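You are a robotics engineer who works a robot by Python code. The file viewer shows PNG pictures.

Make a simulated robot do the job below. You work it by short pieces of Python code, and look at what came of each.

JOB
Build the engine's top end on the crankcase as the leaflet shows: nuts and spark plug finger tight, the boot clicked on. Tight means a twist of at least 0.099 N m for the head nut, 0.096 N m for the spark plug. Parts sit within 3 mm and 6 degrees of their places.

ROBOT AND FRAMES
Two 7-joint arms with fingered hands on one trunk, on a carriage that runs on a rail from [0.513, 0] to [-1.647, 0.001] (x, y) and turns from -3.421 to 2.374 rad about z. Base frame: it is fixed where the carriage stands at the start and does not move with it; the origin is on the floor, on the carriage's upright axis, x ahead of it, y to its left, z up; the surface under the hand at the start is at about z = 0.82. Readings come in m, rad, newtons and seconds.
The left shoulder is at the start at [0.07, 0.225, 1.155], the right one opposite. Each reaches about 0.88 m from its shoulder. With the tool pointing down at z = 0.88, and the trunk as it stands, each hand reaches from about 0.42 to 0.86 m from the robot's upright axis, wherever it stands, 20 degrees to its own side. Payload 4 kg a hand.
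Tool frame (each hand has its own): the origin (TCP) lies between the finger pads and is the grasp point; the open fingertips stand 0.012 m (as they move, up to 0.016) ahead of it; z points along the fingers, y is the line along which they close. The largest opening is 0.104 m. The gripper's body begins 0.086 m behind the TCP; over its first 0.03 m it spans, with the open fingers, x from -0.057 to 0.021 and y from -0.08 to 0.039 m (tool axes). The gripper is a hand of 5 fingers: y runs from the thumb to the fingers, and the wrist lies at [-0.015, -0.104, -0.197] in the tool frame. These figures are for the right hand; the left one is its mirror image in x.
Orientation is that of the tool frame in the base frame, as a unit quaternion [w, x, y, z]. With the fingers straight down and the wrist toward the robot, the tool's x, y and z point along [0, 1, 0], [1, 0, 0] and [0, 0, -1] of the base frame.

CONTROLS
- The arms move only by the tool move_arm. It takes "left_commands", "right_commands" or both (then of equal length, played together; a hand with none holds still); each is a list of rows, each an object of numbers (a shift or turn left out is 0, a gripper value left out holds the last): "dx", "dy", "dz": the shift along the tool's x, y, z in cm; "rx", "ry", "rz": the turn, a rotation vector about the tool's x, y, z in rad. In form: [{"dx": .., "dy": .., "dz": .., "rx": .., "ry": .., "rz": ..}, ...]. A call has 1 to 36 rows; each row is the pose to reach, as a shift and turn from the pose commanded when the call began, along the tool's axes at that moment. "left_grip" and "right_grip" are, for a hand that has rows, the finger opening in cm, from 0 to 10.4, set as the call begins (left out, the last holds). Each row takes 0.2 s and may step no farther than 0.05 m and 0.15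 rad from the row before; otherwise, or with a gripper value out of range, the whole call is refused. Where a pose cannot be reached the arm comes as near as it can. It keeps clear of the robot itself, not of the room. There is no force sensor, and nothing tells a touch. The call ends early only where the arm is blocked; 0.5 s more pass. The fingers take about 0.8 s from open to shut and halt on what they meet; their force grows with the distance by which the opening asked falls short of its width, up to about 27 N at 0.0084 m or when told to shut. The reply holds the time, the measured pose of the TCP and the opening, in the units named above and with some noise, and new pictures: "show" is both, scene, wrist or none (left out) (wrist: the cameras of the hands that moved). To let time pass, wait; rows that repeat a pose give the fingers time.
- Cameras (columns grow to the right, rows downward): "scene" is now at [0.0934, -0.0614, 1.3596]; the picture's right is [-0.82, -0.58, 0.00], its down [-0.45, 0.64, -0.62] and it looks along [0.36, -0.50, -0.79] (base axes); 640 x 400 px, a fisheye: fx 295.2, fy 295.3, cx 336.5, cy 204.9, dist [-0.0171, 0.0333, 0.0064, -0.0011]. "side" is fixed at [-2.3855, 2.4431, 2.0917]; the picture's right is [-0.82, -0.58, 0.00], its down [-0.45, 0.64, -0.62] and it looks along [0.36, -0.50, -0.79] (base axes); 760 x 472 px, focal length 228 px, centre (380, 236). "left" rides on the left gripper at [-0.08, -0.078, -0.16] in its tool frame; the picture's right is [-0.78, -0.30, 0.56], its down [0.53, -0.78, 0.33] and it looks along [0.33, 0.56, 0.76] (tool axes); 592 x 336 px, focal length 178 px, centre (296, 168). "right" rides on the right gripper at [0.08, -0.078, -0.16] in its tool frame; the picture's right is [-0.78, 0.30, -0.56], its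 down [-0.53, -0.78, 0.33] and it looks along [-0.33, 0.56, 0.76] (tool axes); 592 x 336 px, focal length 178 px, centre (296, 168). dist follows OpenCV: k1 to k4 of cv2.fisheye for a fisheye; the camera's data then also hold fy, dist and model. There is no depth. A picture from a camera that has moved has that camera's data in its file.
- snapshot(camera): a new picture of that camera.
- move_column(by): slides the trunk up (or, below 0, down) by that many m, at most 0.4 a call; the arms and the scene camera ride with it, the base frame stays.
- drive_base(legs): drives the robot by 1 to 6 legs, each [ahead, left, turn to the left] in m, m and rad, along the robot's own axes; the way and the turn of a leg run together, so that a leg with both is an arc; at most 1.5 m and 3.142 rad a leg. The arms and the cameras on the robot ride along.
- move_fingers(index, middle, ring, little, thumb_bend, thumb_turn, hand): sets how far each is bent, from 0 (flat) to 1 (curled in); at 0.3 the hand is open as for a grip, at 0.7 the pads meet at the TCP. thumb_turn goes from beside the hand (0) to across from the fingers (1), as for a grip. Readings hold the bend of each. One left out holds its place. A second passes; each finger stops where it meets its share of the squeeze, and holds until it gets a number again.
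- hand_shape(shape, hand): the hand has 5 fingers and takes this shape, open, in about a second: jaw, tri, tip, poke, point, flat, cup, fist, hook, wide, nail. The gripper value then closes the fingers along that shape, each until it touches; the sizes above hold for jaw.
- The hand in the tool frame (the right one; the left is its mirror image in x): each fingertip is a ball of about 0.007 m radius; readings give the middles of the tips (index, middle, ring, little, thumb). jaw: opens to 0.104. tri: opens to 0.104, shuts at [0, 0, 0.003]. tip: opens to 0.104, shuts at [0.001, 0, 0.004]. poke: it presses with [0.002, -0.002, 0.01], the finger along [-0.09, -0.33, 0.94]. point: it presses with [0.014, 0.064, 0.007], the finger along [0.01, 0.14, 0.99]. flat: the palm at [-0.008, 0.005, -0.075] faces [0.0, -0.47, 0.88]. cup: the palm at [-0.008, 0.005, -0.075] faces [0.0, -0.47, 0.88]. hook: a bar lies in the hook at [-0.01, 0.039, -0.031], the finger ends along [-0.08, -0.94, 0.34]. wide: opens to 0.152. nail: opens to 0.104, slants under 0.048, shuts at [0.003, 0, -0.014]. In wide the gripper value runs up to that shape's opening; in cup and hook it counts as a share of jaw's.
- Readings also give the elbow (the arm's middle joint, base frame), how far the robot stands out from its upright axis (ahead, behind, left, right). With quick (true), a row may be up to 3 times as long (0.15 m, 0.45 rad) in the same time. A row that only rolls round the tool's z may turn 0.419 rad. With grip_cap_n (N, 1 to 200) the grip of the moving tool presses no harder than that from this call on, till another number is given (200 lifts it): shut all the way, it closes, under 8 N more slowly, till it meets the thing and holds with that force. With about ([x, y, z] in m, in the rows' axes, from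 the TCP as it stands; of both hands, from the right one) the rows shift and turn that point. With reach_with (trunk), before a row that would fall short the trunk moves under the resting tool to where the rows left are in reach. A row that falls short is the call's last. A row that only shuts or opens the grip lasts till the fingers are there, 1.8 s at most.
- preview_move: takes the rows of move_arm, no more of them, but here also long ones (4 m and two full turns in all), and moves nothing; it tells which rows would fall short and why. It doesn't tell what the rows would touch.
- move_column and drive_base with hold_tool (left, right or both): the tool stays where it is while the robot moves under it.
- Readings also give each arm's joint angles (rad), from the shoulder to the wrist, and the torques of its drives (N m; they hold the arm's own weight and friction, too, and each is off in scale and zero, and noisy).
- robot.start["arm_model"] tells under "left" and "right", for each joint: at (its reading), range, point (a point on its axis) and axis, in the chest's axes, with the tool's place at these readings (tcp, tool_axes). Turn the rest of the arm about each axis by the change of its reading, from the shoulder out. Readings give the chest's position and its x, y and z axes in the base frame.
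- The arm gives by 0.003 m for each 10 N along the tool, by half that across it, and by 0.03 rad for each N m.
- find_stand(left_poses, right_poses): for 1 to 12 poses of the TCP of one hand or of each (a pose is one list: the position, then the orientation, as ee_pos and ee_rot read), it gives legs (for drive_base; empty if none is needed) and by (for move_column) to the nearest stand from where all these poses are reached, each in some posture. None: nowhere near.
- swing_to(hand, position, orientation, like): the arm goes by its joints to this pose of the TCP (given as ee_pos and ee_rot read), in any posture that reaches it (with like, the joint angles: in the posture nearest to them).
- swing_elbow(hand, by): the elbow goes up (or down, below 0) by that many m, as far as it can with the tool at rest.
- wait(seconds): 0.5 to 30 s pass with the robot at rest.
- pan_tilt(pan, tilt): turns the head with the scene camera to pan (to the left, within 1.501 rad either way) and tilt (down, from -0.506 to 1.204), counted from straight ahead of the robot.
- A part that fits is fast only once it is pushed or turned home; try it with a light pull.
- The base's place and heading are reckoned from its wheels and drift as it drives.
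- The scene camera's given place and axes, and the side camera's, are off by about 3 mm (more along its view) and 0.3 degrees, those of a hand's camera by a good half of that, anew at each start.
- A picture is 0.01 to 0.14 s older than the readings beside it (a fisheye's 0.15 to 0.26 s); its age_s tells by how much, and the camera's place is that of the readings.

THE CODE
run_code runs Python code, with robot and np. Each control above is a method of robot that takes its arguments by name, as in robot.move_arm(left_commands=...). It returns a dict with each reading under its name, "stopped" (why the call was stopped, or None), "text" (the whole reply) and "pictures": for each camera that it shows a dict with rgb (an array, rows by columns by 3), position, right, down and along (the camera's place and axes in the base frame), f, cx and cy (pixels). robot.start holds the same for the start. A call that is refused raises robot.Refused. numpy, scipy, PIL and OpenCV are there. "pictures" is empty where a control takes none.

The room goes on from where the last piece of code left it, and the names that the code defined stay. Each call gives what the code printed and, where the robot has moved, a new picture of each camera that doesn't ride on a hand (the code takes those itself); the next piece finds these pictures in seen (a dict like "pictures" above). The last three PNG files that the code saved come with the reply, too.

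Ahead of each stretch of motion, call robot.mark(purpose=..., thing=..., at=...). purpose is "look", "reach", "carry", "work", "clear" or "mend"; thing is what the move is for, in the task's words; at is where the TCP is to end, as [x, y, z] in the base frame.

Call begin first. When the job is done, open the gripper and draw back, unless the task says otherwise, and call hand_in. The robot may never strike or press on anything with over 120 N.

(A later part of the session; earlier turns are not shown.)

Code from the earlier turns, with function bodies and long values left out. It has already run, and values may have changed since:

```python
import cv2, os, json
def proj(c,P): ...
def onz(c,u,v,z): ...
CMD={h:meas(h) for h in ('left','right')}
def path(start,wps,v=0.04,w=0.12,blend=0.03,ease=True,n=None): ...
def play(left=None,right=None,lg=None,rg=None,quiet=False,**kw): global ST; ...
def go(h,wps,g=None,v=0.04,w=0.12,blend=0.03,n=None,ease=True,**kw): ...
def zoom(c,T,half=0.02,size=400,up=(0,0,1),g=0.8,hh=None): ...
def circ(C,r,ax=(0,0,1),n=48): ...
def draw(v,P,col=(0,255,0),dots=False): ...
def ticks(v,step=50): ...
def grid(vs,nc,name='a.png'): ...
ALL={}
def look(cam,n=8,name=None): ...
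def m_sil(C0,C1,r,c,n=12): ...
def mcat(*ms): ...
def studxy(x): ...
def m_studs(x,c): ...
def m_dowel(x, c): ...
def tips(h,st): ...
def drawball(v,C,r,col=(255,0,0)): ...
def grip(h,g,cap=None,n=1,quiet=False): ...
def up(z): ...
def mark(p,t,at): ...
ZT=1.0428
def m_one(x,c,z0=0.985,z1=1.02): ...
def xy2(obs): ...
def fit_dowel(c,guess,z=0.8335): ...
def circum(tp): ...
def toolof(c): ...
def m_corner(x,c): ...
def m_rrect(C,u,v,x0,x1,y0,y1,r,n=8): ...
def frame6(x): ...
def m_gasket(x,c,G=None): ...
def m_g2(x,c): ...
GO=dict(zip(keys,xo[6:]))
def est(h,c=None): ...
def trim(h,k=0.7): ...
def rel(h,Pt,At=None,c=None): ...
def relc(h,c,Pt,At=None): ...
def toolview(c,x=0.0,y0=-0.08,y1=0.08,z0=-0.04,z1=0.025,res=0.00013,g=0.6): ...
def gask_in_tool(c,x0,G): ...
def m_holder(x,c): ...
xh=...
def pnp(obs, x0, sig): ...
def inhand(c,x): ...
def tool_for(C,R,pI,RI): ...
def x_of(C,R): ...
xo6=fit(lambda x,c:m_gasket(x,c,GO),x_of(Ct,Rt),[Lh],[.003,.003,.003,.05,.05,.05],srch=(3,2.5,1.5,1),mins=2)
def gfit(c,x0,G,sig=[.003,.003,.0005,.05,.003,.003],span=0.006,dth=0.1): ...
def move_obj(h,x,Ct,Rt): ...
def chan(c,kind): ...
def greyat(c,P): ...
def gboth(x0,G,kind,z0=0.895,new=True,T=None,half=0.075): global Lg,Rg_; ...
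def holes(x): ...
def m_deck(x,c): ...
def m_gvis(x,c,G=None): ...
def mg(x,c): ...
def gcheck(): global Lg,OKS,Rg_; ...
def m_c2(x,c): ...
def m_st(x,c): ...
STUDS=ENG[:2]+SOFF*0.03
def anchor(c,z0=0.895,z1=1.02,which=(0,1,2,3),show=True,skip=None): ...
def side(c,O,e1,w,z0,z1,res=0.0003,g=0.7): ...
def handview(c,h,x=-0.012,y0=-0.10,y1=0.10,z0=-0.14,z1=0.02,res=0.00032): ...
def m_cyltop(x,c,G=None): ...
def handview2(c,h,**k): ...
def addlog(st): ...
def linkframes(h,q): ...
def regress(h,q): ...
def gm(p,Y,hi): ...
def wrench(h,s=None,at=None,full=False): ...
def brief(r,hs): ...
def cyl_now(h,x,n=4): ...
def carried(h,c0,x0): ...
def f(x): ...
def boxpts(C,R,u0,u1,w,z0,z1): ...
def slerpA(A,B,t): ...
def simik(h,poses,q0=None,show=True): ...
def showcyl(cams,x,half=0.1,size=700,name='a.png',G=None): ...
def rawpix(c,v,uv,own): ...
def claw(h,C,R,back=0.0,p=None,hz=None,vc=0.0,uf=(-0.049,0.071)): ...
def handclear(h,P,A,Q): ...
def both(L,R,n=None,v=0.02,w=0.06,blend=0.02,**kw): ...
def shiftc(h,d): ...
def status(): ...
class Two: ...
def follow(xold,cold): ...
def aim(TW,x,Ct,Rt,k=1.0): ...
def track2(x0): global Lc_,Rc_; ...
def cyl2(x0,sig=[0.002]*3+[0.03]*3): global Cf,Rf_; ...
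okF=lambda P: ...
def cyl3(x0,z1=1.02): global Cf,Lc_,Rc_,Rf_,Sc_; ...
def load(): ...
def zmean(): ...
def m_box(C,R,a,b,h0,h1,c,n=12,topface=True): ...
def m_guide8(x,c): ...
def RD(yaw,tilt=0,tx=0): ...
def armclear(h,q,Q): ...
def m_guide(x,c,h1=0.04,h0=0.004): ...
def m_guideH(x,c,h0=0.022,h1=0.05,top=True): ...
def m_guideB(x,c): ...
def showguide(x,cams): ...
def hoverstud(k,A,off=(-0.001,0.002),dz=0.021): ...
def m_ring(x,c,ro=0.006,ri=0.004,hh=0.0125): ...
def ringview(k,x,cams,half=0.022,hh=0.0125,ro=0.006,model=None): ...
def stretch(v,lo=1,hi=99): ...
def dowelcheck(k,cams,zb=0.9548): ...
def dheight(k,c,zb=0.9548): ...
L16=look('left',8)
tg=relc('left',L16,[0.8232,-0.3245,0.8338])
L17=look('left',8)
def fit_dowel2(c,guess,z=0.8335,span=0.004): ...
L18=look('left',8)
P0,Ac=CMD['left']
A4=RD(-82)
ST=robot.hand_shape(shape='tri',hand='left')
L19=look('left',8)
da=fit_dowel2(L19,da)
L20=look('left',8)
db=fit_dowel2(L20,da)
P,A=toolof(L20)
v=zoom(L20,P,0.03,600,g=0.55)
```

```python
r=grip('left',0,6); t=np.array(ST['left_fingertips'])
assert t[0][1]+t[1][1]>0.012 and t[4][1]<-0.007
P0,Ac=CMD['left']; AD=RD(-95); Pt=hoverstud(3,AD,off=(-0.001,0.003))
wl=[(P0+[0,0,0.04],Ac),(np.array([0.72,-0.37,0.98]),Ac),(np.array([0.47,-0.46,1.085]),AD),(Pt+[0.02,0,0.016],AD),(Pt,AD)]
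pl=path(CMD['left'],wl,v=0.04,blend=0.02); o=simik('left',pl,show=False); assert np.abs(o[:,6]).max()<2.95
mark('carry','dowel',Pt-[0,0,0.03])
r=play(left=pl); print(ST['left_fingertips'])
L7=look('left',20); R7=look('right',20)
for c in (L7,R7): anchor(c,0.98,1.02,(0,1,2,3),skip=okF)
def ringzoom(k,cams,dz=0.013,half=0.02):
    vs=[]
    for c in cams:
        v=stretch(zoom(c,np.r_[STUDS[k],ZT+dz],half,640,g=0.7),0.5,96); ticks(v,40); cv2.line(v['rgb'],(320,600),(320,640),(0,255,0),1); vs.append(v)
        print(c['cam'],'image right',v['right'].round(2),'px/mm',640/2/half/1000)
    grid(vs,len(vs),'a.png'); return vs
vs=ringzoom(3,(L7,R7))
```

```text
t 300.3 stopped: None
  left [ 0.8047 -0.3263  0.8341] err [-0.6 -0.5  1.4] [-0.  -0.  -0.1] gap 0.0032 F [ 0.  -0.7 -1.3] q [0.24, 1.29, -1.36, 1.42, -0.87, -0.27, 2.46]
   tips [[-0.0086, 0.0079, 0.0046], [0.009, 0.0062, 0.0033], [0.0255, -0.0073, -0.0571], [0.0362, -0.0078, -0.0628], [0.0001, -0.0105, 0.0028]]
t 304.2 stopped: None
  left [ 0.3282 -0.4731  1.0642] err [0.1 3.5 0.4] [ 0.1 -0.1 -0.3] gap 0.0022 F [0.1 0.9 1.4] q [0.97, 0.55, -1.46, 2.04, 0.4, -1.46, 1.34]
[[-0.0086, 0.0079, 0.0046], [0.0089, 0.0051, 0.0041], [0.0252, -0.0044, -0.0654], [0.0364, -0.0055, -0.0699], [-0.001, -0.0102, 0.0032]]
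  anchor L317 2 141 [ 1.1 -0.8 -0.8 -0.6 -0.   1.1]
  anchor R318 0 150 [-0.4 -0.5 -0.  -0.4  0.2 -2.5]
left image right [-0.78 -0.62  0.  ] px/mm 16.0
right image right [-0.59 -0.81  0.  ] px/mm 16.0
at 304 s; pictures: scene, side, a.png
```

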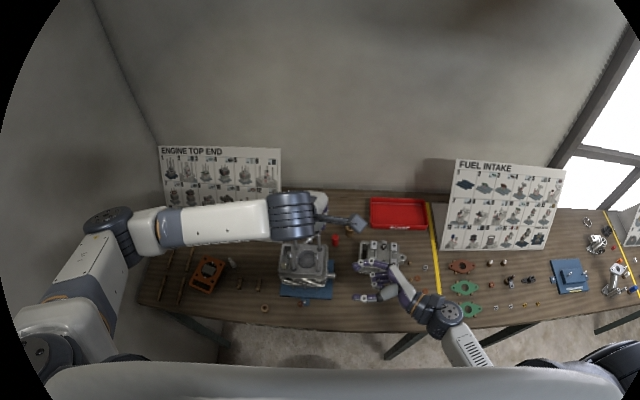

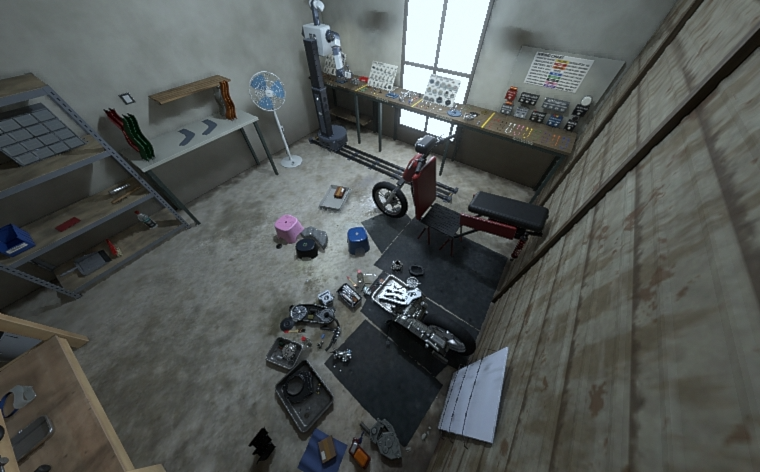

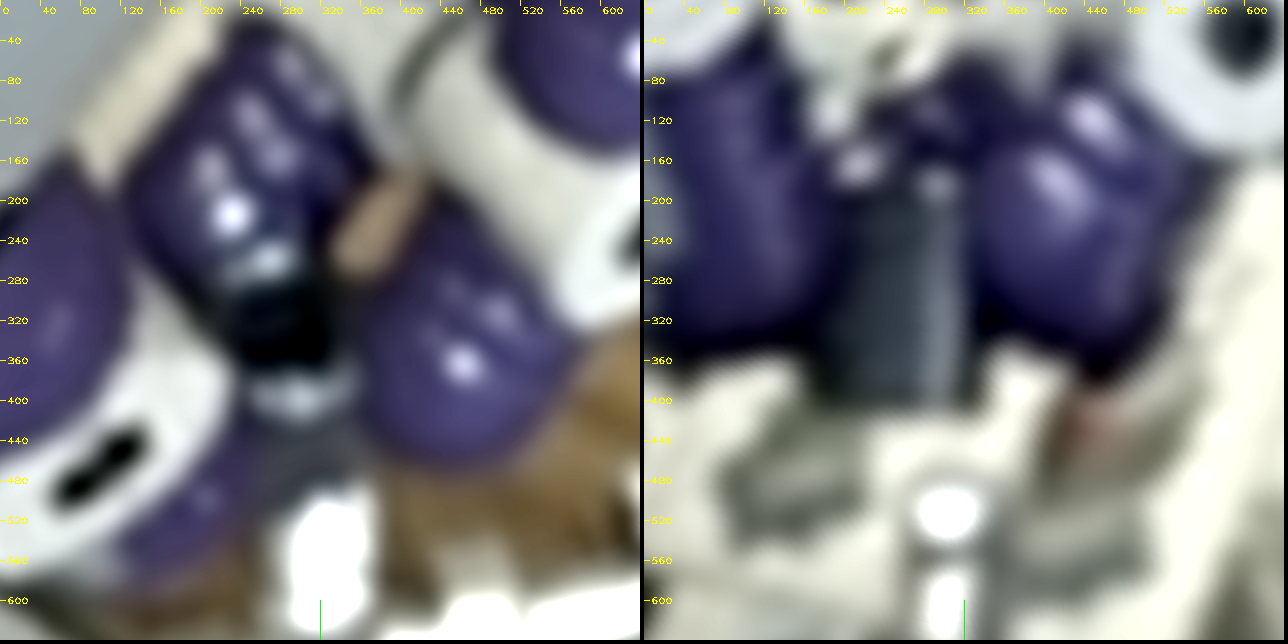

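```python
p=onz(vs[0],272,325,1.063); st=onz(vs[0],325,490,1.046); print(p[:2]-STUDS[3],st[:2]-STUDS[3])
dd=np.r_[-(p[:2]-STUDS[3]),0]; n_=np.array([0.59,0.81,0]); dd+=n_*0.5*(-0.0036-dd@n_); print(dd)
P0,Ac=CMD['left']; r=play(left=[(P0+dd,Ac)]*1)
L7=look('left',20); R7=look('right',20)
for c in (L7,R7): anchor(c,0.98,1.02,(0,1,2,3),skip=okF)
vs=ringzoom(3,(L7,R7))
```

```text
[-0.0012  0.006 ] [-0.0043  0.0048]
[ 0.0014 -0.0058  0.    ]
t 304.9 stopped: None
  left [ 0.3287 -0.4812  1.0639] err [-0.7  1.2  0.1] [ 0.1 -0.  -0.3] gap 0.0021 F [-0.2 -0.4 -0.6] q [0.98, 0.55, -1.45, 2.02, 0.41, -1.44, 1.33]
  anchor L319 1 148 [-0.5  0.3  0.1  1.4 -0.2  2. ]
  anchor R320 0 155 [-0.4 -0.6 -0.  -0.6  0.4 -1.2]
left image right [-0.76 -0.65  0.  ] px/mm 16.0
right image right [-0.59 -0.81  0.  ] px/mm 16.0
at 305 s; pictures: scene, side, a.png
```

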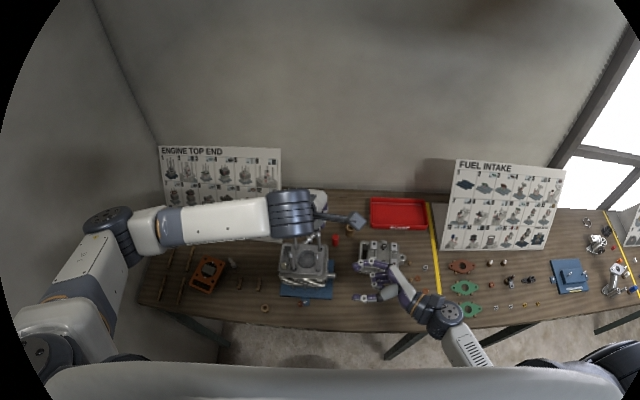

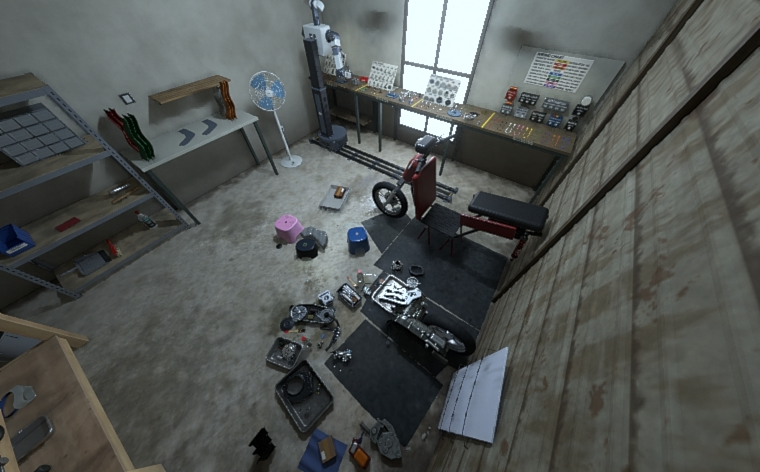

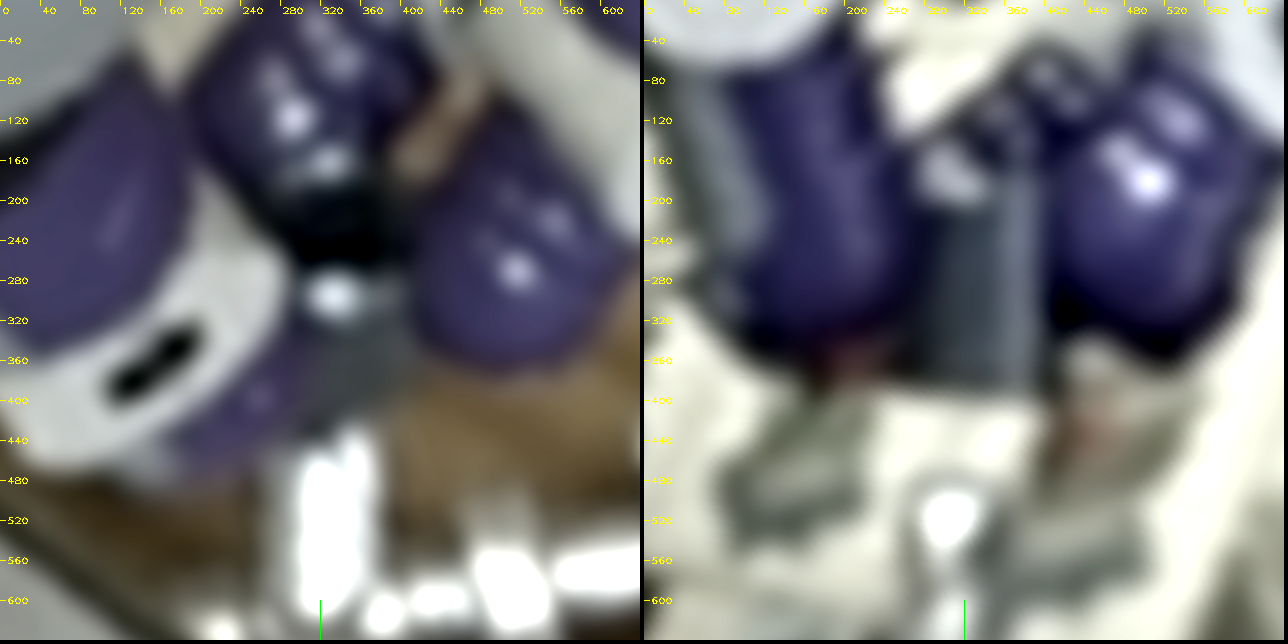

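```python
for z in (1.062,1.0637,1.065): print(z,onz(vs[0],330,225,z)[:2]-STUDS[3])
P,A=toolof(L7); print(P,A.T@(onz(vs[0],330,225,1.0637)-P))
# true tip height from two side views
for c in (R7,ALL['R298'],ALL['L252'],ALL['L241'],ALL['R240']):
    v=zoom(c,np.r_[STUDS[1],1.045],0.012,240,g=0.7)
vs2=[]
for c,k in ((ALL['L241'],1),(ALL['L241'],0),(ALL['R240'],2),(ALL['R240'],3),(R7,2),(L7,2),(L7,0)):
    v=stretch(zoom(c,np.r_[STUDS[k],1.043],0.01,220,g=0.7)); draw(v,circ(np.r_[STUDS[k],1.043],0.0031,n=16),(0,255,0),True); draw(v,circ(np.r_[STUDS[k],1.046],0.0031,n=16),(255,0,0),True); vs2.append(v)
grid(vs2,7,'a.png')
```

```text
1.062 [ 0.0014 -0.0026]
1.0637 [ 0.0006 -0.0017]
1.065 [-0.    -0.001]
[ 0.3296 -0.481   1.0636] [-0.0022  0.0003 -0.0001]
at 305 s; pictures: a.png
```

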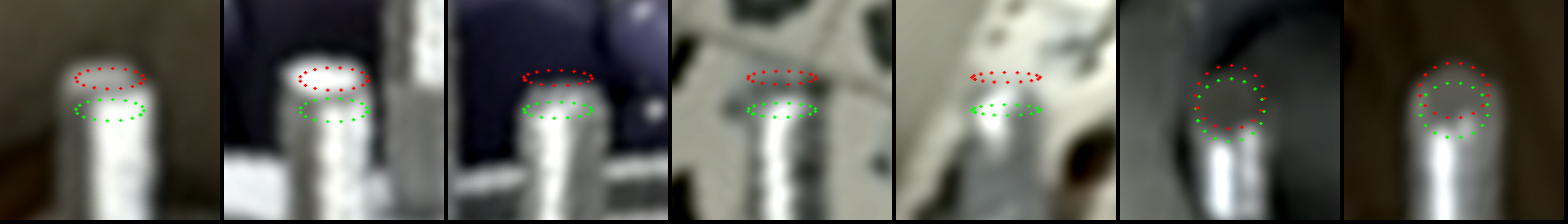

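```python
P0,Ac=CMD['left']; dd=np.array([-0.0006,0.0017,0])
r=play(left=[(P0+dd+[0,0,-0.0015],Ac)])
L7=look('left',10); R7=look('right',10)
for c in (L7,R7): anchor(c,0.98,1.02,(0,1,2,3),skip=okF)
vs=ringzoom(3,(L7,R7))
```

```text
t 305.4 stopped: None
  left [ 0.3279 -0.4789  1.0612] err [-0.9  1.8 -1.1] [ 0.1 -0.1 -0.3] gap 0.0021 F [-0.2  0.5  0.4] q [0.97, 0.54, -1.45, 2.02, 0.4, -1.44, 1.34]
  anchor L321 2 138 [-0.4 -0.2 -0.9  1.9  0.4 -0.1]
  anchor R322 0 154 [-1.  -0.2 -0.  -0.3  0.5 -1.7]
left image right [-0.77 -0.64  0.  ] px/mm 16.0
right image right [-0.59 -0.81  0.  ] px/mm 16.0
at 305 s; pictures: scene, side, a.png
```

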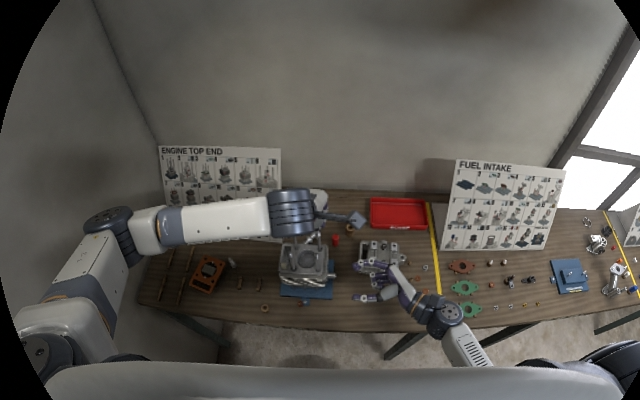

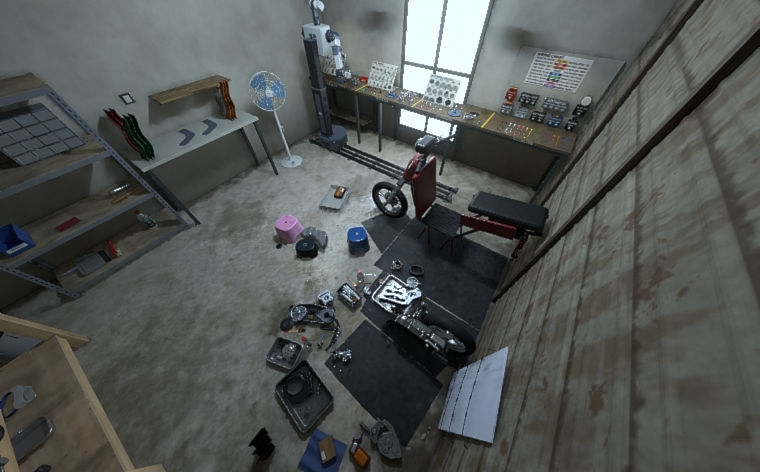

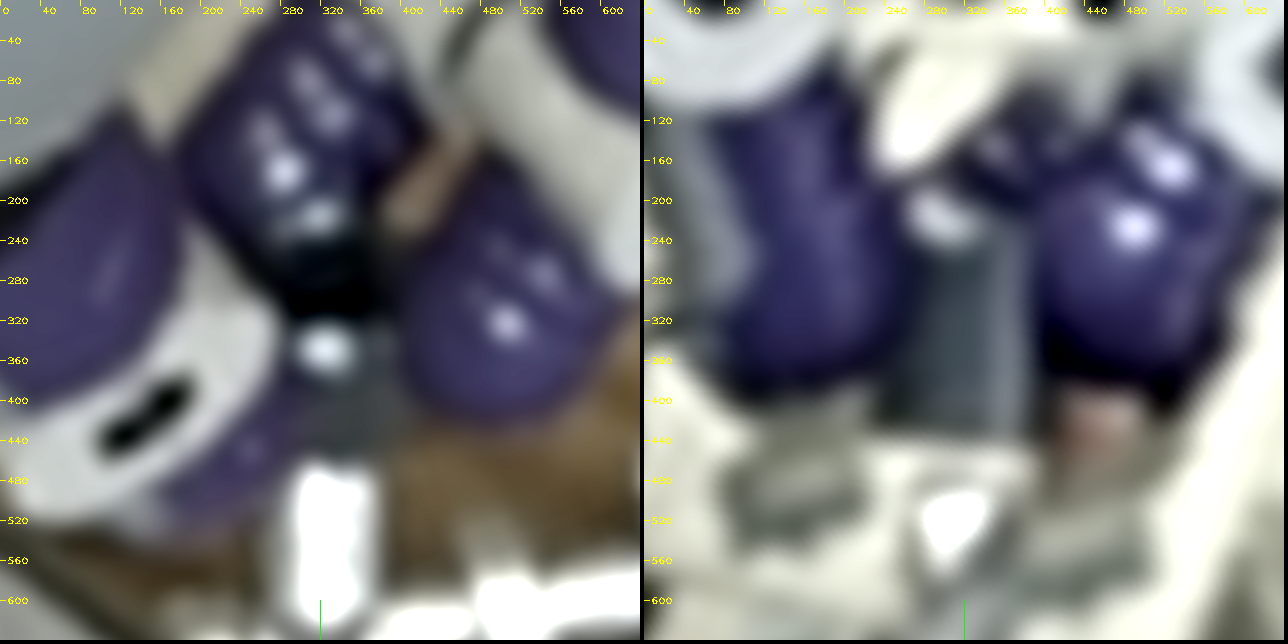

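```python
print(onz(vs[0],320,278,1.0608)[:2]-STUDS[3])
P0,Ac=CMD['left']
r=go('left',[(P0+[0,0,-0.017],Ac)],n=4); print(ST['left_fingertips'])
L8=look('left',6); R8=look('right',6)
grid([zoom(c,np.r_[STUDS[3],ZT],0.025,500,g=0.6) for c in (L8,R8)],2,'a.png')
```

```text
[-0.0002  0.0002]
t 306.5 stopped: None
  left [ 0.3285 -0.4787  1.045 ] err [-0.3  2.  -0.3] [ 0.1 -0.1 -0.3] gap 0.0021 F [-0.7 -0.3 -0.6] q [0.94, 0.54, -1.47, 2.0, 0.37, -1.41, 1.34]
[[-0.0086, 0.0079, 0.0046], [0.0099, 0.0058, 0.0041], [0.0252, -0.0044, -0.0654], [0.0364, -0.0055, -0.0699], [0.0008, -0.0095, 0.0029]]
at 306 s; pictures: scene, side, a.png
```

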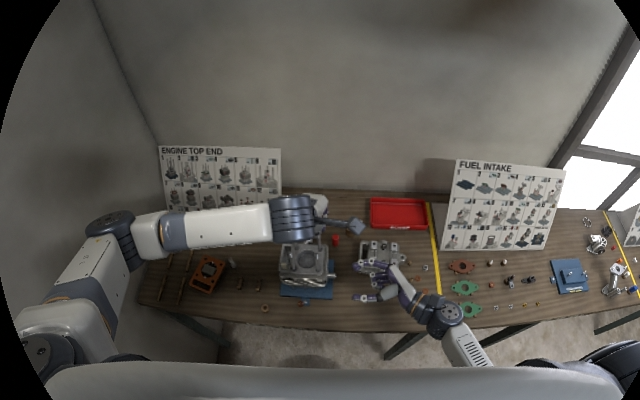

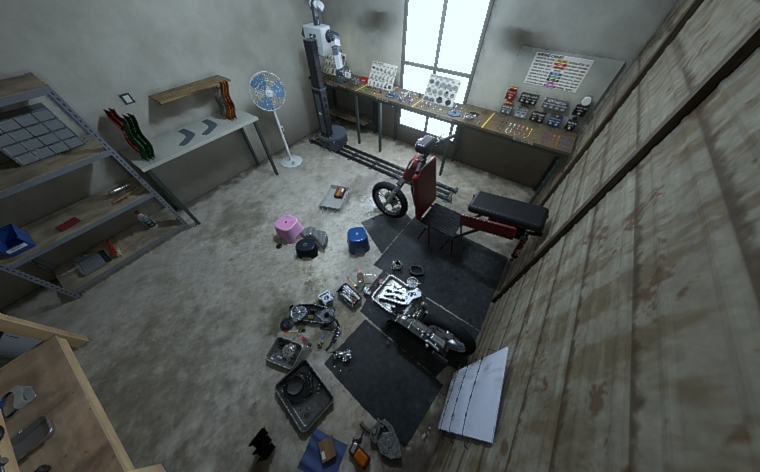

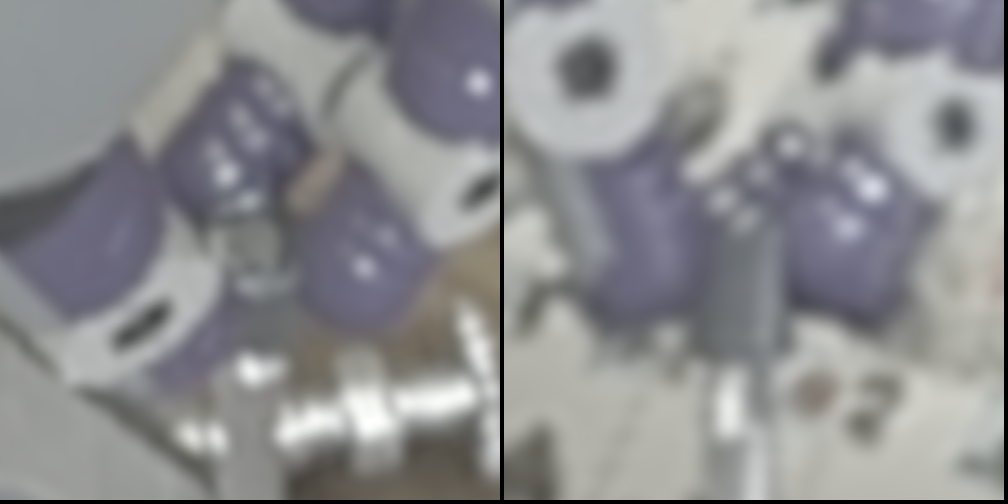

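```python
P0,Ac=CMD['left']
r=go('left',[(P0+[0,0,-0.006],Ac)],n=1,quiet=True)
r=grip('left',2.6,6,quiet=True)
Ra=look('right',16); Lb=look('left',16); anchor(Ra,0.98,1.01,(0,1,2,3),skip=okF); anchor(Lb,0.975,1.0,(0,2,3),skip=okF); dowelcheck(3,(Ra,Lb))
```

```text
anchor R325 0 152 [-2.  -0.  -0.  -0.4  0.8 -1.2]
  anchor L326 6 120 [-0.5  0.2 -0.3  0.8  0.1  0. ]
at 309 s; pictures: scene, side, a.png
```

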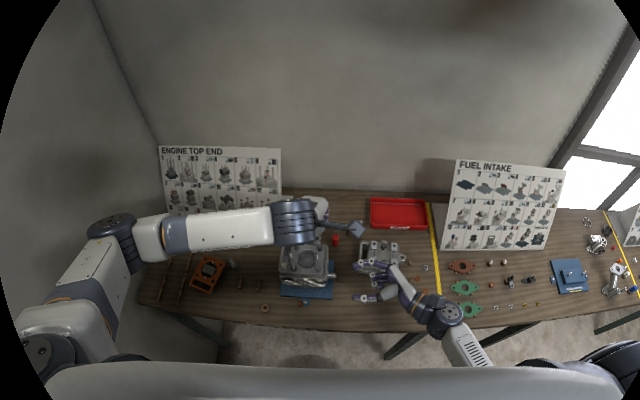

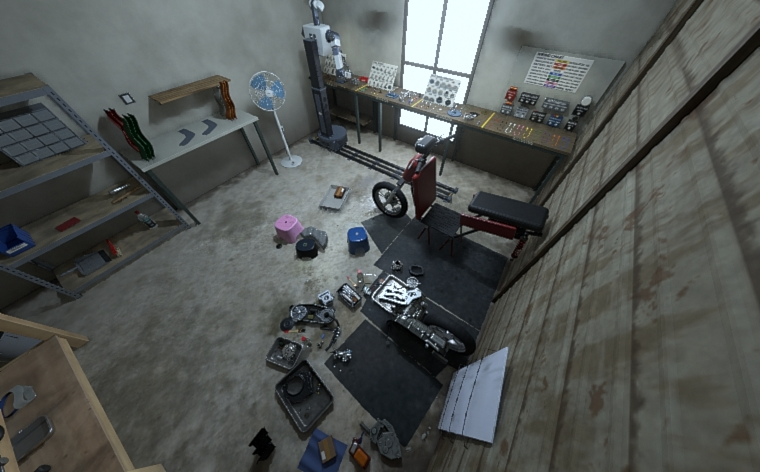

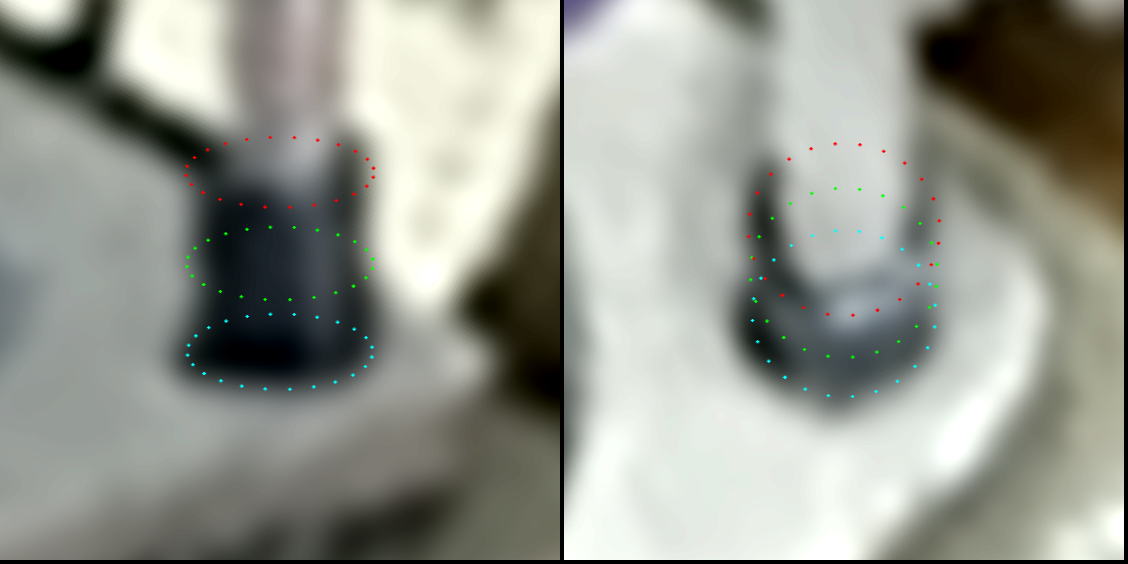

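```python
print(xo6, GO, xh)
Co,Ro=frame6(xo6); yawp=np.degrees(xo6[3])-90; Ao=RD(yawp); Po=Co+0.052*Ro[:,0]; Po[2]=0.8335
P0,Ac=CMD['left']
wl=[(P0+[0,0,0.035],Ac),(np.array([0.46,-0.44,1.085]),slerpA(Ac,Ao,0.2)),(np.array([0.64,-0.39,0.98]),slerpA(Ac,Ao,0.85)),(Po+[0,0,0.05],Ao)]
pl=path(CMD['left'],wl,v=0.04,blend=0.02); o=simik('left',pl+[(Po,Ao)])
AP=RD(-90,-70); PP=np.array([0.300,-0.5222,0.9662])
pr=path(CMD['right'],[(np.array([0.255,-0.50,0.975]),AP),(PP,AP)],v=0.025); o=simik('right',pr)
```

```text
[ 0.6719 -0.44    0.8412  1.32   -0.0097  0.0007] {'x0': np.float64(-0.04213331714694049), 'x1': np.float64(0.07038772616541117), 'w': np.float64(0.04226815691375136), 'rb': np.float64(0.026489442859433582), 's0': np.float64(0.04536219506201242), 's1': np.float64(0.06177624434614387), 'sw': np.float64(0.032587344425657236), 'rbig': np.float64(0.00574735635492135), 'rs': np.float64(0.004569584708931093)} [ 0.671  -0.4402  0.8416 -0.2464 -0.0001  0.0004  0.004   0.0089  0.0388]
[[ 0.9609  0.5443 -1.4485  2.0159  0.3908 -1.4407  1.3355  0.6652 -0.3036  1.2546]
 [ 0.9493  0.7008 -1.4049  2.166   0.4079 -1.5193  1.4118  0.7093 -0.2772  1.2691]
 [ 0.8996  0.8964 -1.3714  2.2792  0.3981 -1.539   1.5137  0.7568 -0.2325  1.2866]
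 [ 0.8157  0.9726 -1.3669  2.2713  0.3359 -1.5808  1.6883  0.7724 -0.2052  1.2857]
 [ 0.7363  1.0294 -1.3558  2.2286  0.306  -1.6089  1.8652  0.783  -0.1829  1.2858]
 [ 0.6659  1.0747 -1.3359  2.1595  0.3137 -1.6182  2.036   0.7907 -0.1647  1.2873]
 [ 0.6011  1.0953 -1.3162  2.0484  0.3417 -1.595   2.1906  0.7939 -0.1523  1.2854]
 [ 0.5311  1.0206 -1.3245  1.8041  0.3284 -1.4829  2.2991  0.7802 -0.1535  1.2601]
 [ 0.4829  0.9045 -1.3499  1.5654  0.2812 -1.3564  2.3438  0.756  -0.1604  1.2275]] [ 0.4829  0.9045 -1.3499  1.5654  0.2812 -1.3564  2.3438  0.756  -0.1604  1.2275]
[[-0.29    0.3505 -0.3038  1.6729  1.9359 -0.5366 -0.3875 -0.0666 -0.0091  1.1116]
 [-0.2145  0.3674 -0.3488  1.6459  1.8848 -0.4966 -0.3158 -0.0703 -0.0332  1.1086]
 [-0.1367  0.3811 -0.3954  1.6131  1.8316 -0.4623 -0.2416 -0.073  -0.0579  1.107 ]
 [-0.0575  0.3903 -0.4418  1.5743  1.7764 -0.435  -0.1665 -0.0742 -0.0829  1.1068]
 [ 0.0151  0.3849 -0.4844  1.5294  1.7251 -0.4149 -0.1043 -0.0709 -0.1055  1.1067]
 [ 0.0744  0.359  -0.5201  1.4788  1.6844 -0.3989 -0.067  -0.0613 -0.1239  1.1054]
 [ 0.1205  0.3152 -0.5475  1.4225  1.6583 -0.3845 -0.0571 -0.0461 -0.1383  1.103 ]
 [ 0.1409  0.2894 -0.5582  1.3919  1.6501 -0.3781 -0.0599 -0.0372 -0.1447  1.1018]] [ 0.1409  0.2894 -0.5582  1.3919  1.6501 -0.3781 -0.0599 -0.0372 -0.1447  1.1018]
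at 309 s; pictures: none, as the robot has not moved
```

```python
mark('reach','dowel',PP+[0.015,0,0])
pr=[CMD['right']]*2+pr
r=play(left=pl,right=pr)
Ra=look('right',12); La=look('left',12); anchor(Ra,0.975,1.01,(0,1,2,3),skip=okF); P,A=toolof(Ra); th=P+A@np.array(ST['right_fingertips'][4]); print('thumb',th-np.r_[STUDS[3],0.9548])
v=zoom(Ra,np.r_[STUDS[3],0.962],0.035,600,g=0.6); drawball(v,th,0.007)
xo=gfit(La,xo6,GO,span=0.003,dth=0.03); print(xo)
v2=zoom(La,Co+0.02*Ro[:,0],0.08,600,g=0.6); draw(v2,m_gasket(xo,La,GO)[0],dots=True); grid([v,v2],2,'a.png')
```

```text
t 312.4 stopped: None
  left [ 0.6834 -0.3873  0.885 ] err [-1.4  2.4  1.5] [ 0.1  0.2 -0.3] gap 0.0265 F [ 0.3 -0.3 -0.7] q [0.52, 1.0, -1.34, 1.74, 0.34, -1.45, 2.32]
  right [ 0.3006 -0.524   0.9648] err [ 0.6 -1.8 -1.4] [-0.1 -0.2 -0.1] gap 0.0639 F [ 0.5  0.1 -0.4] q [0.14, 0.28, -0.56, 1.38, 1.68, -0.38, -0.09]
  anchor R327 10 121 [ 1.8  1.1 -0.7  1.4  0.2 -4.5]
thumb [-0.022  -0.0059  0.0096]
  fit [('L328', 126, 0.23)]
[ 0.6704 -0.4413  0.8427  1.3265 -0.0079 -0.0014]
at 312 s; pictures: scene, side, a.png
```

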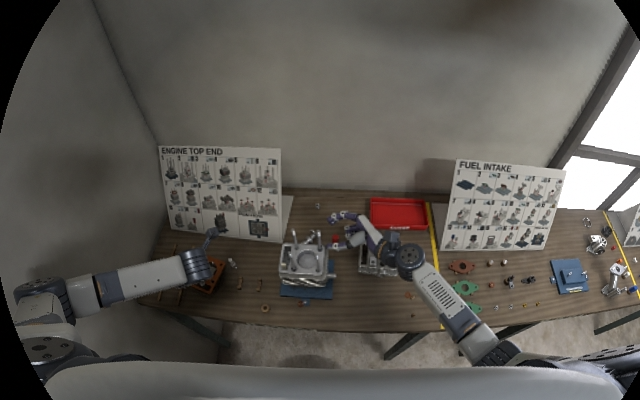

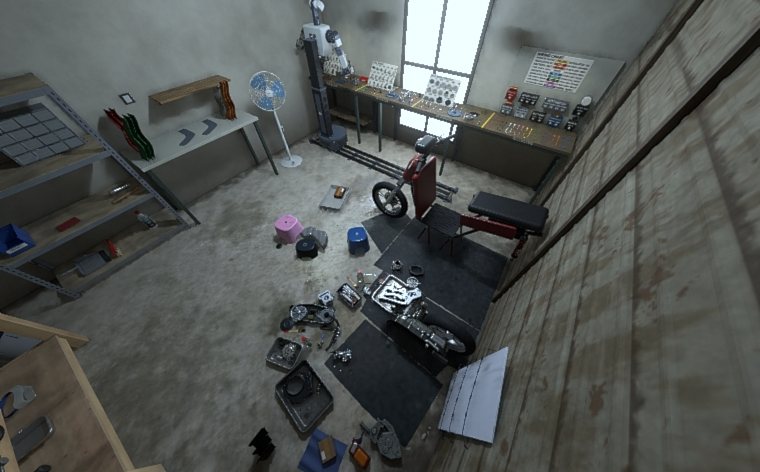

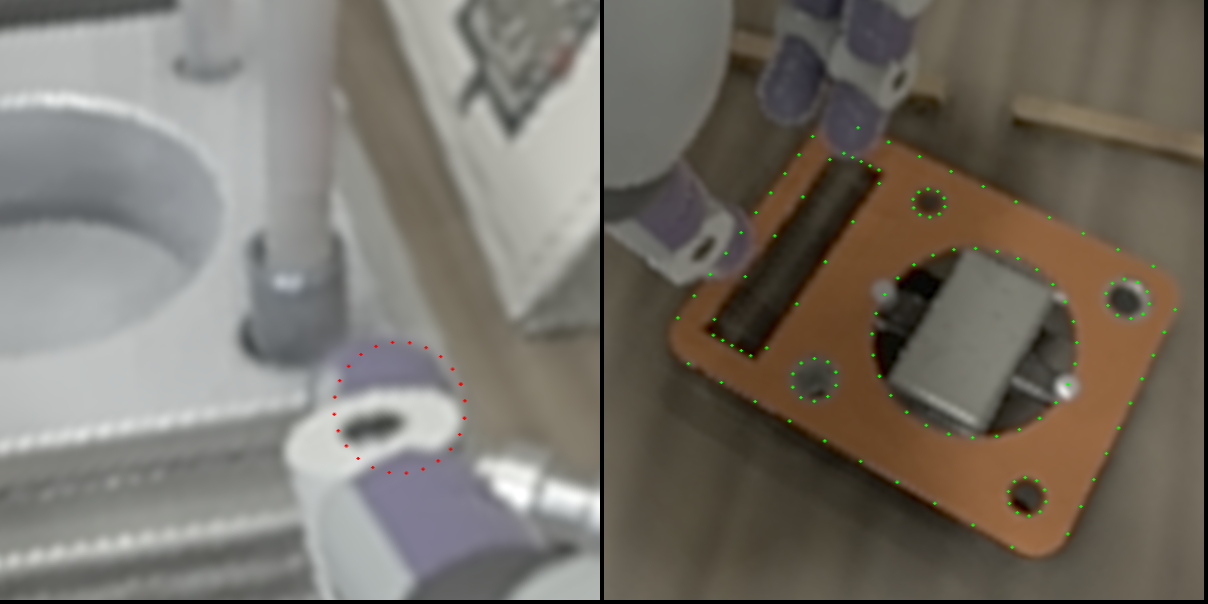

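```python
Co,Ro=frame6(xo); Ao=RD(np.degrees(xo[3])-90); Po=Co+0.052*Ro[:,0]; Po[2]=Co[2]-0.0085
pl=path(CMD['left'],[relc('left',La,Po+[0,0,0.026],Ao)],n=7)
P0,Ac=CMD['right']; cur=th-np.r_[STUDS[3],0.9548]
def thumbat(d): return (P0+np.array(d)-cur,Ac)
pr=[thumbat(d) for d in ([-0.014,-0.012,0.0105],[-0.0095,-0.012,0.0105],[-0.007,-0.009,0.0102],[-0.005,-0.0065,0.0095],[-0.004,-0.0055,0.008],[-0.004,-0.0055,0.0075])]
mark('work','dowel',pr[-1][0])
r=play(left=pl,right=pr,lg=9.6); print(ST['right_fingertips'][4])
Ra=look('right',8); anchor(Ra,0.975,1.01,(0,1,2,3),skip=okF); S_=look('scene',8); dowelcheck(3,(Ra,S_))
```

```text
t 314.3 stopped: None
  left [ 0.6859 -0.3943  0.8599] err [ 0.2 -0.4  1.1] [-0.  -0.1 -0.4] gap 0.0943 F [ 0.1 -0.5 -0.7] q [0.51, 0.95, -1.34, 1.64, 0.3, -1.41, 2.33]
  right [ 0.3164 -0.524   0.9649] err [-1.6 -2.2  0.8] [-0.1 -0.2 -0.2] gap 0.0598 F [ 3.2  3.5 -1.2] q [0.16, 0.26, -0.58, 1.36, 1.65, -0.35, -0.07]
[0.0003, -0.0359, 0.002]
  anchor R329 12 156 [ 0.1  0.2 -0.6  0.6  0.4 -1.2]
at 314 s; pictures: scene, side, a.png
```

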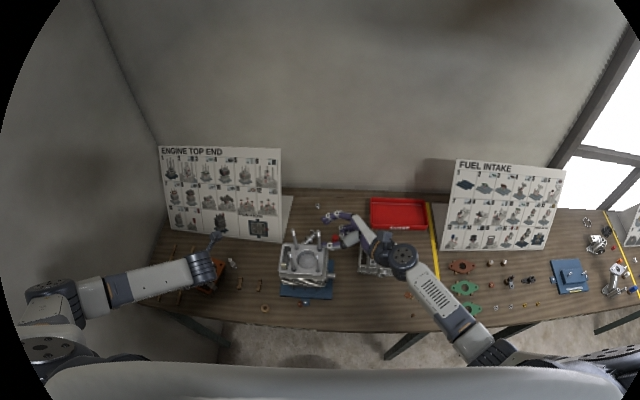

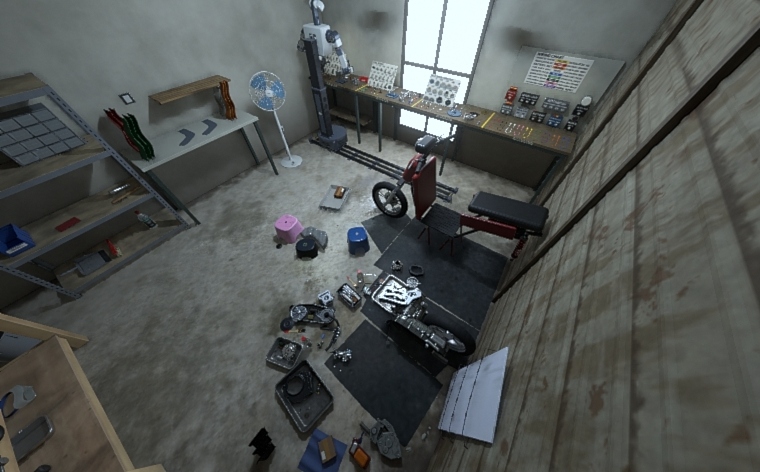

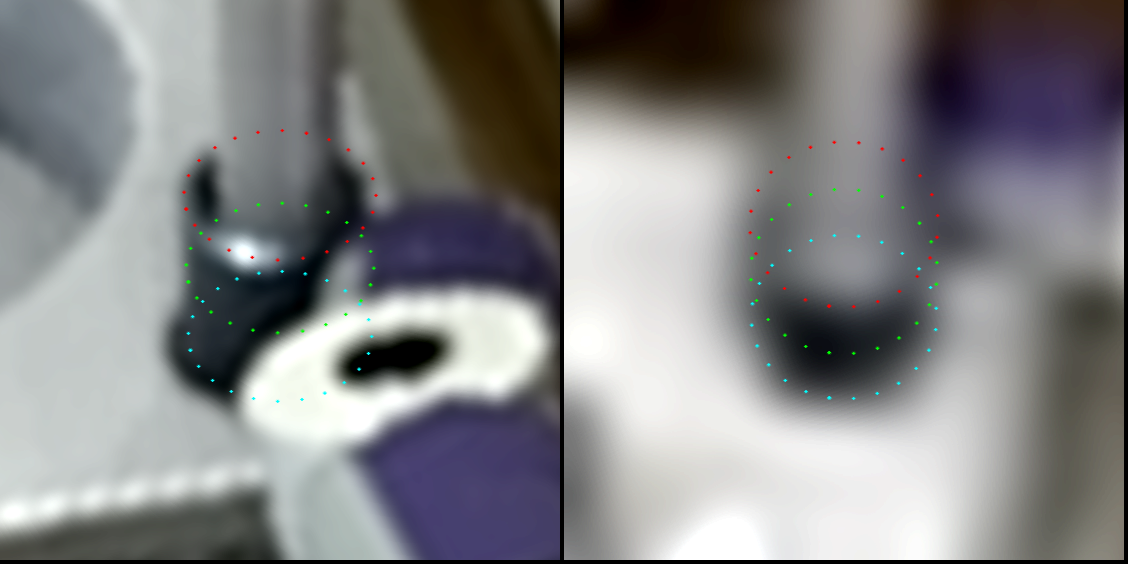

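```python
r=play(right=[thumbat([-0.0085,-0.0115,0.0105]),thumbat([-0.009,-0.012,0.0175])])
Ra=look('right',8); anchor(Ra,0.975,1.01,(0,1,2,3),skip=okF); S_=look('scene',8); dowelcheck(3,(Ra,S_)); P,A=toolof(Ra); th2=P+A@np.array(ST['right_fingertips'][4]); print(th2-np.r_[STUDS[3],0.9548])
```

```text
t 315.3 stopped: None
  right [ 0.3136 -0.5289  0.9728] err [ 0.6 -0.6 -1.3] [-0.1 -0.  -0.1] gap 0.0695 F [ 0.5 -0.5 -0.4] q [0.17, 0.28, -0.59, 1.38, 1.62, -0.35, -0.01]
  anchor R331 12 159 [-0.5 -0.6  0.2 -1.4  0.  -1.3]
[-0.0104  0.0005  0.0167]
at 315 s; pictures: scene, side, a.png
```

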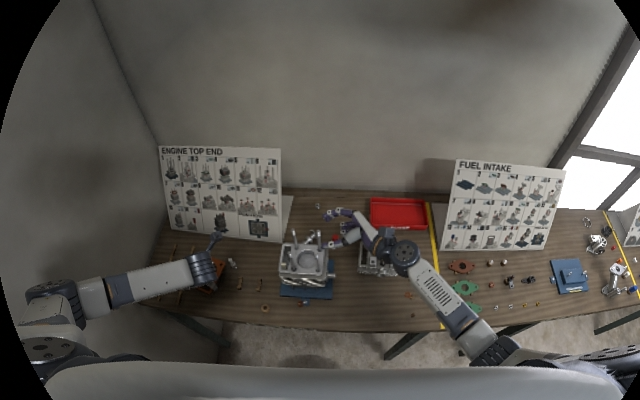

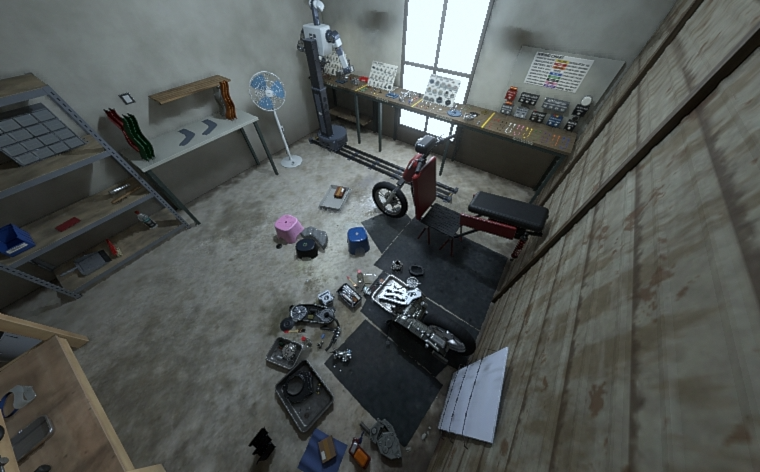

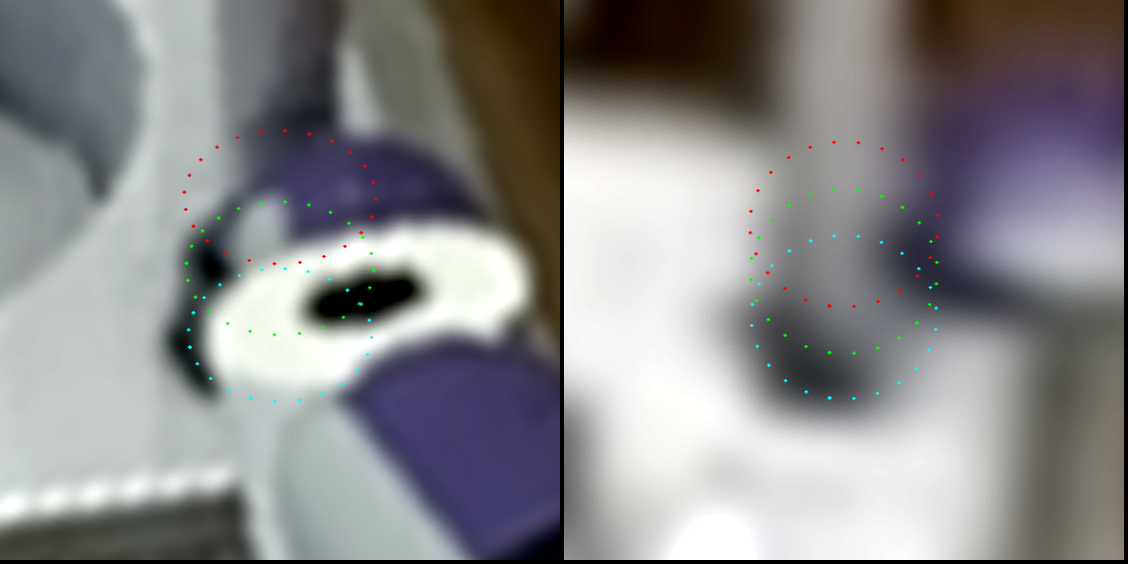

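```python
Hc=np.array([0.15,-0.513,0.86])
sel=['R181','R216','R213','L254','L297','L317']
grid([zoom(ALL[n],Hc,0.085,500,g=0.8) for n in sel],3,'a.png')
print([ALL[n]['position'] for n in sel])
```

```text
[array([ 0.135 , -0.406 ,  1.1207]), array([ 0.4644, -0.3706,  1.2745]), array([ 0.2885, -0.3563,  1.173 ]), array([ 0.1794, -0.5245,  1.1165]), array([ 0.2437, -0.3774,  1.2154]), array([ 0.2527, -0.3861,  1.2253])]
at 315 s; pictures: a.png
```

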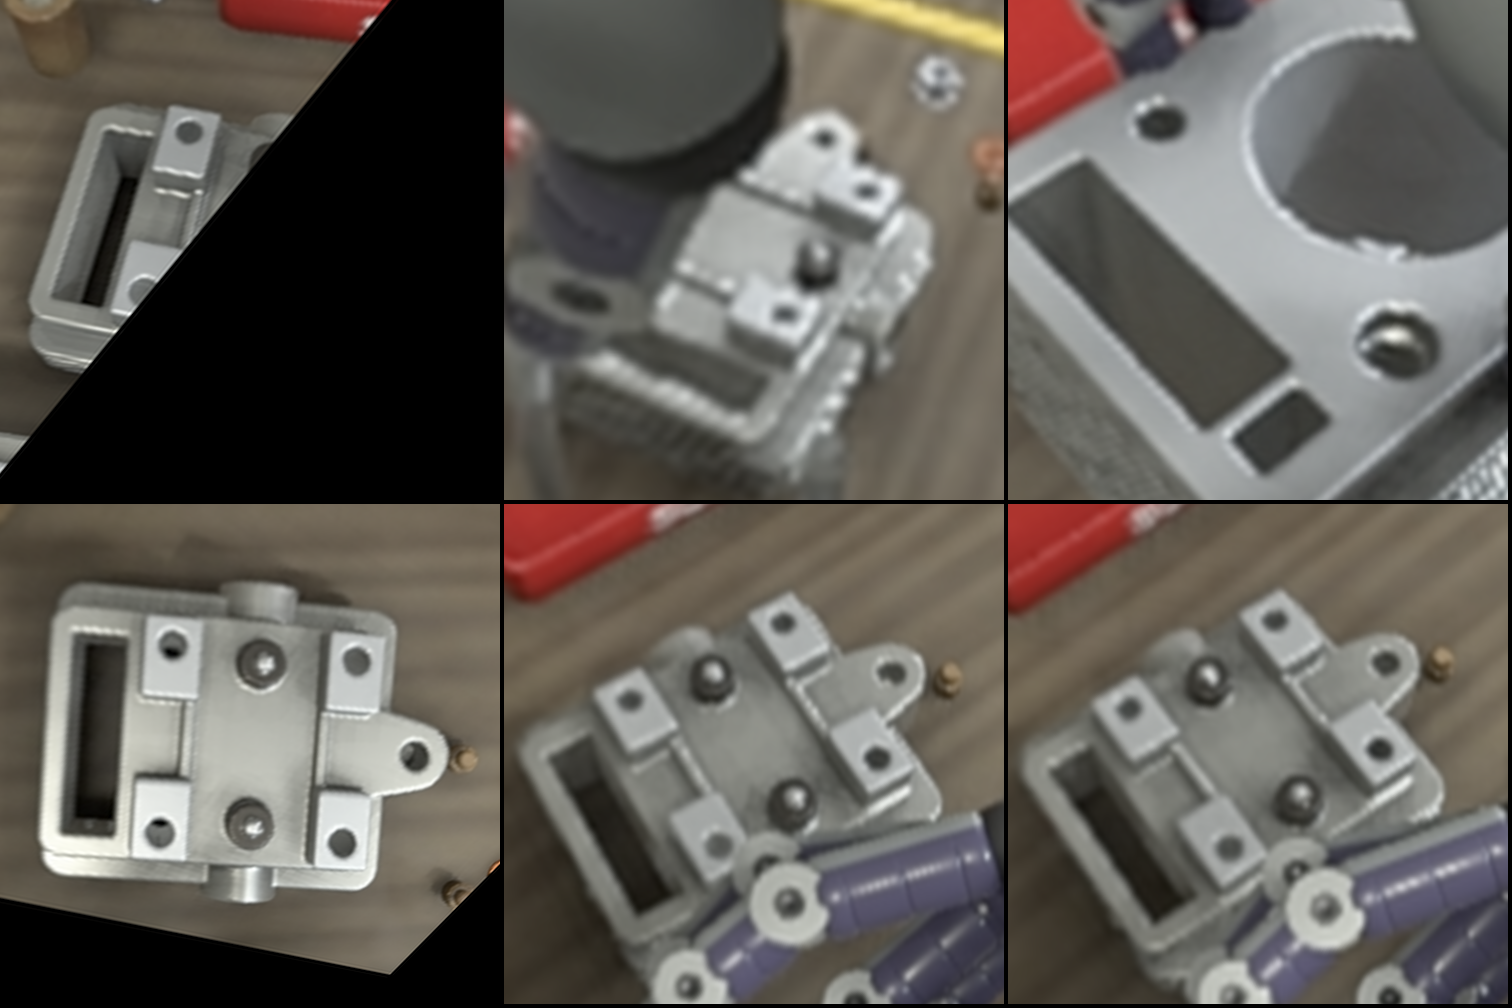

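```python
sel=['L300','L287','L263','R308','R219','L252']
grid([zoom(ALL[n],Hc,0.085,500,g=0.8) for n in sel],3,'a.png')
print([ALL[n]['position'] for n in sel])
early=[n for n,c in ALL.items() if c['cam']!='scene' and c['position'][2]<1.12 and np.linalg.norm(c['position']-Hc)<0.45]
print([(n,ALL[n]['position'].round(2).tolist()) for n in early][:60:2])
```

```text
[array([ 0.3685, -0.3383,  1.1562]), array([ 0.4077, -0.3371,  1.1606]), array([ 0.3825, -0.2991,  1.1972]), array([ 0.0949, -0.3093,  1.0835]), array([ 0.166 , -0.489 ,  1.1478]), array([ 0.5816, -0.373 ,  1.0482])]
[('L6', [0.48, -0.38, 1.1]), ('L122', [0.47, -0.36, 0.99]), ('L135', [0.4, -0.34, 1.03]), ('L140', [0.48, -0.41, 1.0]), ('L185', [0.47, -0.37, 1.08]), ('L189', [0.44, -0.38, 1.07]), ('R193', [0.26, -0.31, 1.09]), ('R197', [0.26, -0.31, 1.05]), ('R200', [0.26, -0.32, 1.07]), ('R203', [0.26, -0.32, 1.07]), ('R205', [0.26, -0.32, 1.05]), ('R208', [0.26, -0.31, 1.07]), ('R230', [0.2, -0.4, 1.1]), ('R242', [0.16, -0.37, 1.03]), ('R247', [0.16, -0.37, 1.03]), ('R251', [0.16, -0.37, 1.03]), ('R255', [0.09, -0.31, 1.08]), ('L257', [0.19, -0.52, 1.07]), ('R259', [0.09, -0.31, 1.08]), ('R264', [0.09, -0.31, 1.08]), ('R269', [0.09, -0.31, 1.08]), ('R275', [0.09, -0.31, 1.08]), ('R279', [0.09, -0.31, 1.08]), ('R281', [0.09, -0.31, 1.08]), ('R286', [0.09, -0.31, 1.08]), ('R291', [0.09, -0.31, 1.08]), ('R301', [0.09, -0.31, 1.08]), ('R303', [0.09, -0.31, 1.08]), ('R308', [0.09, -0.31, 1.08]), ('R320', [0.09, -0.31, 1.08])]
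at 315 s; pictures: a.png
```

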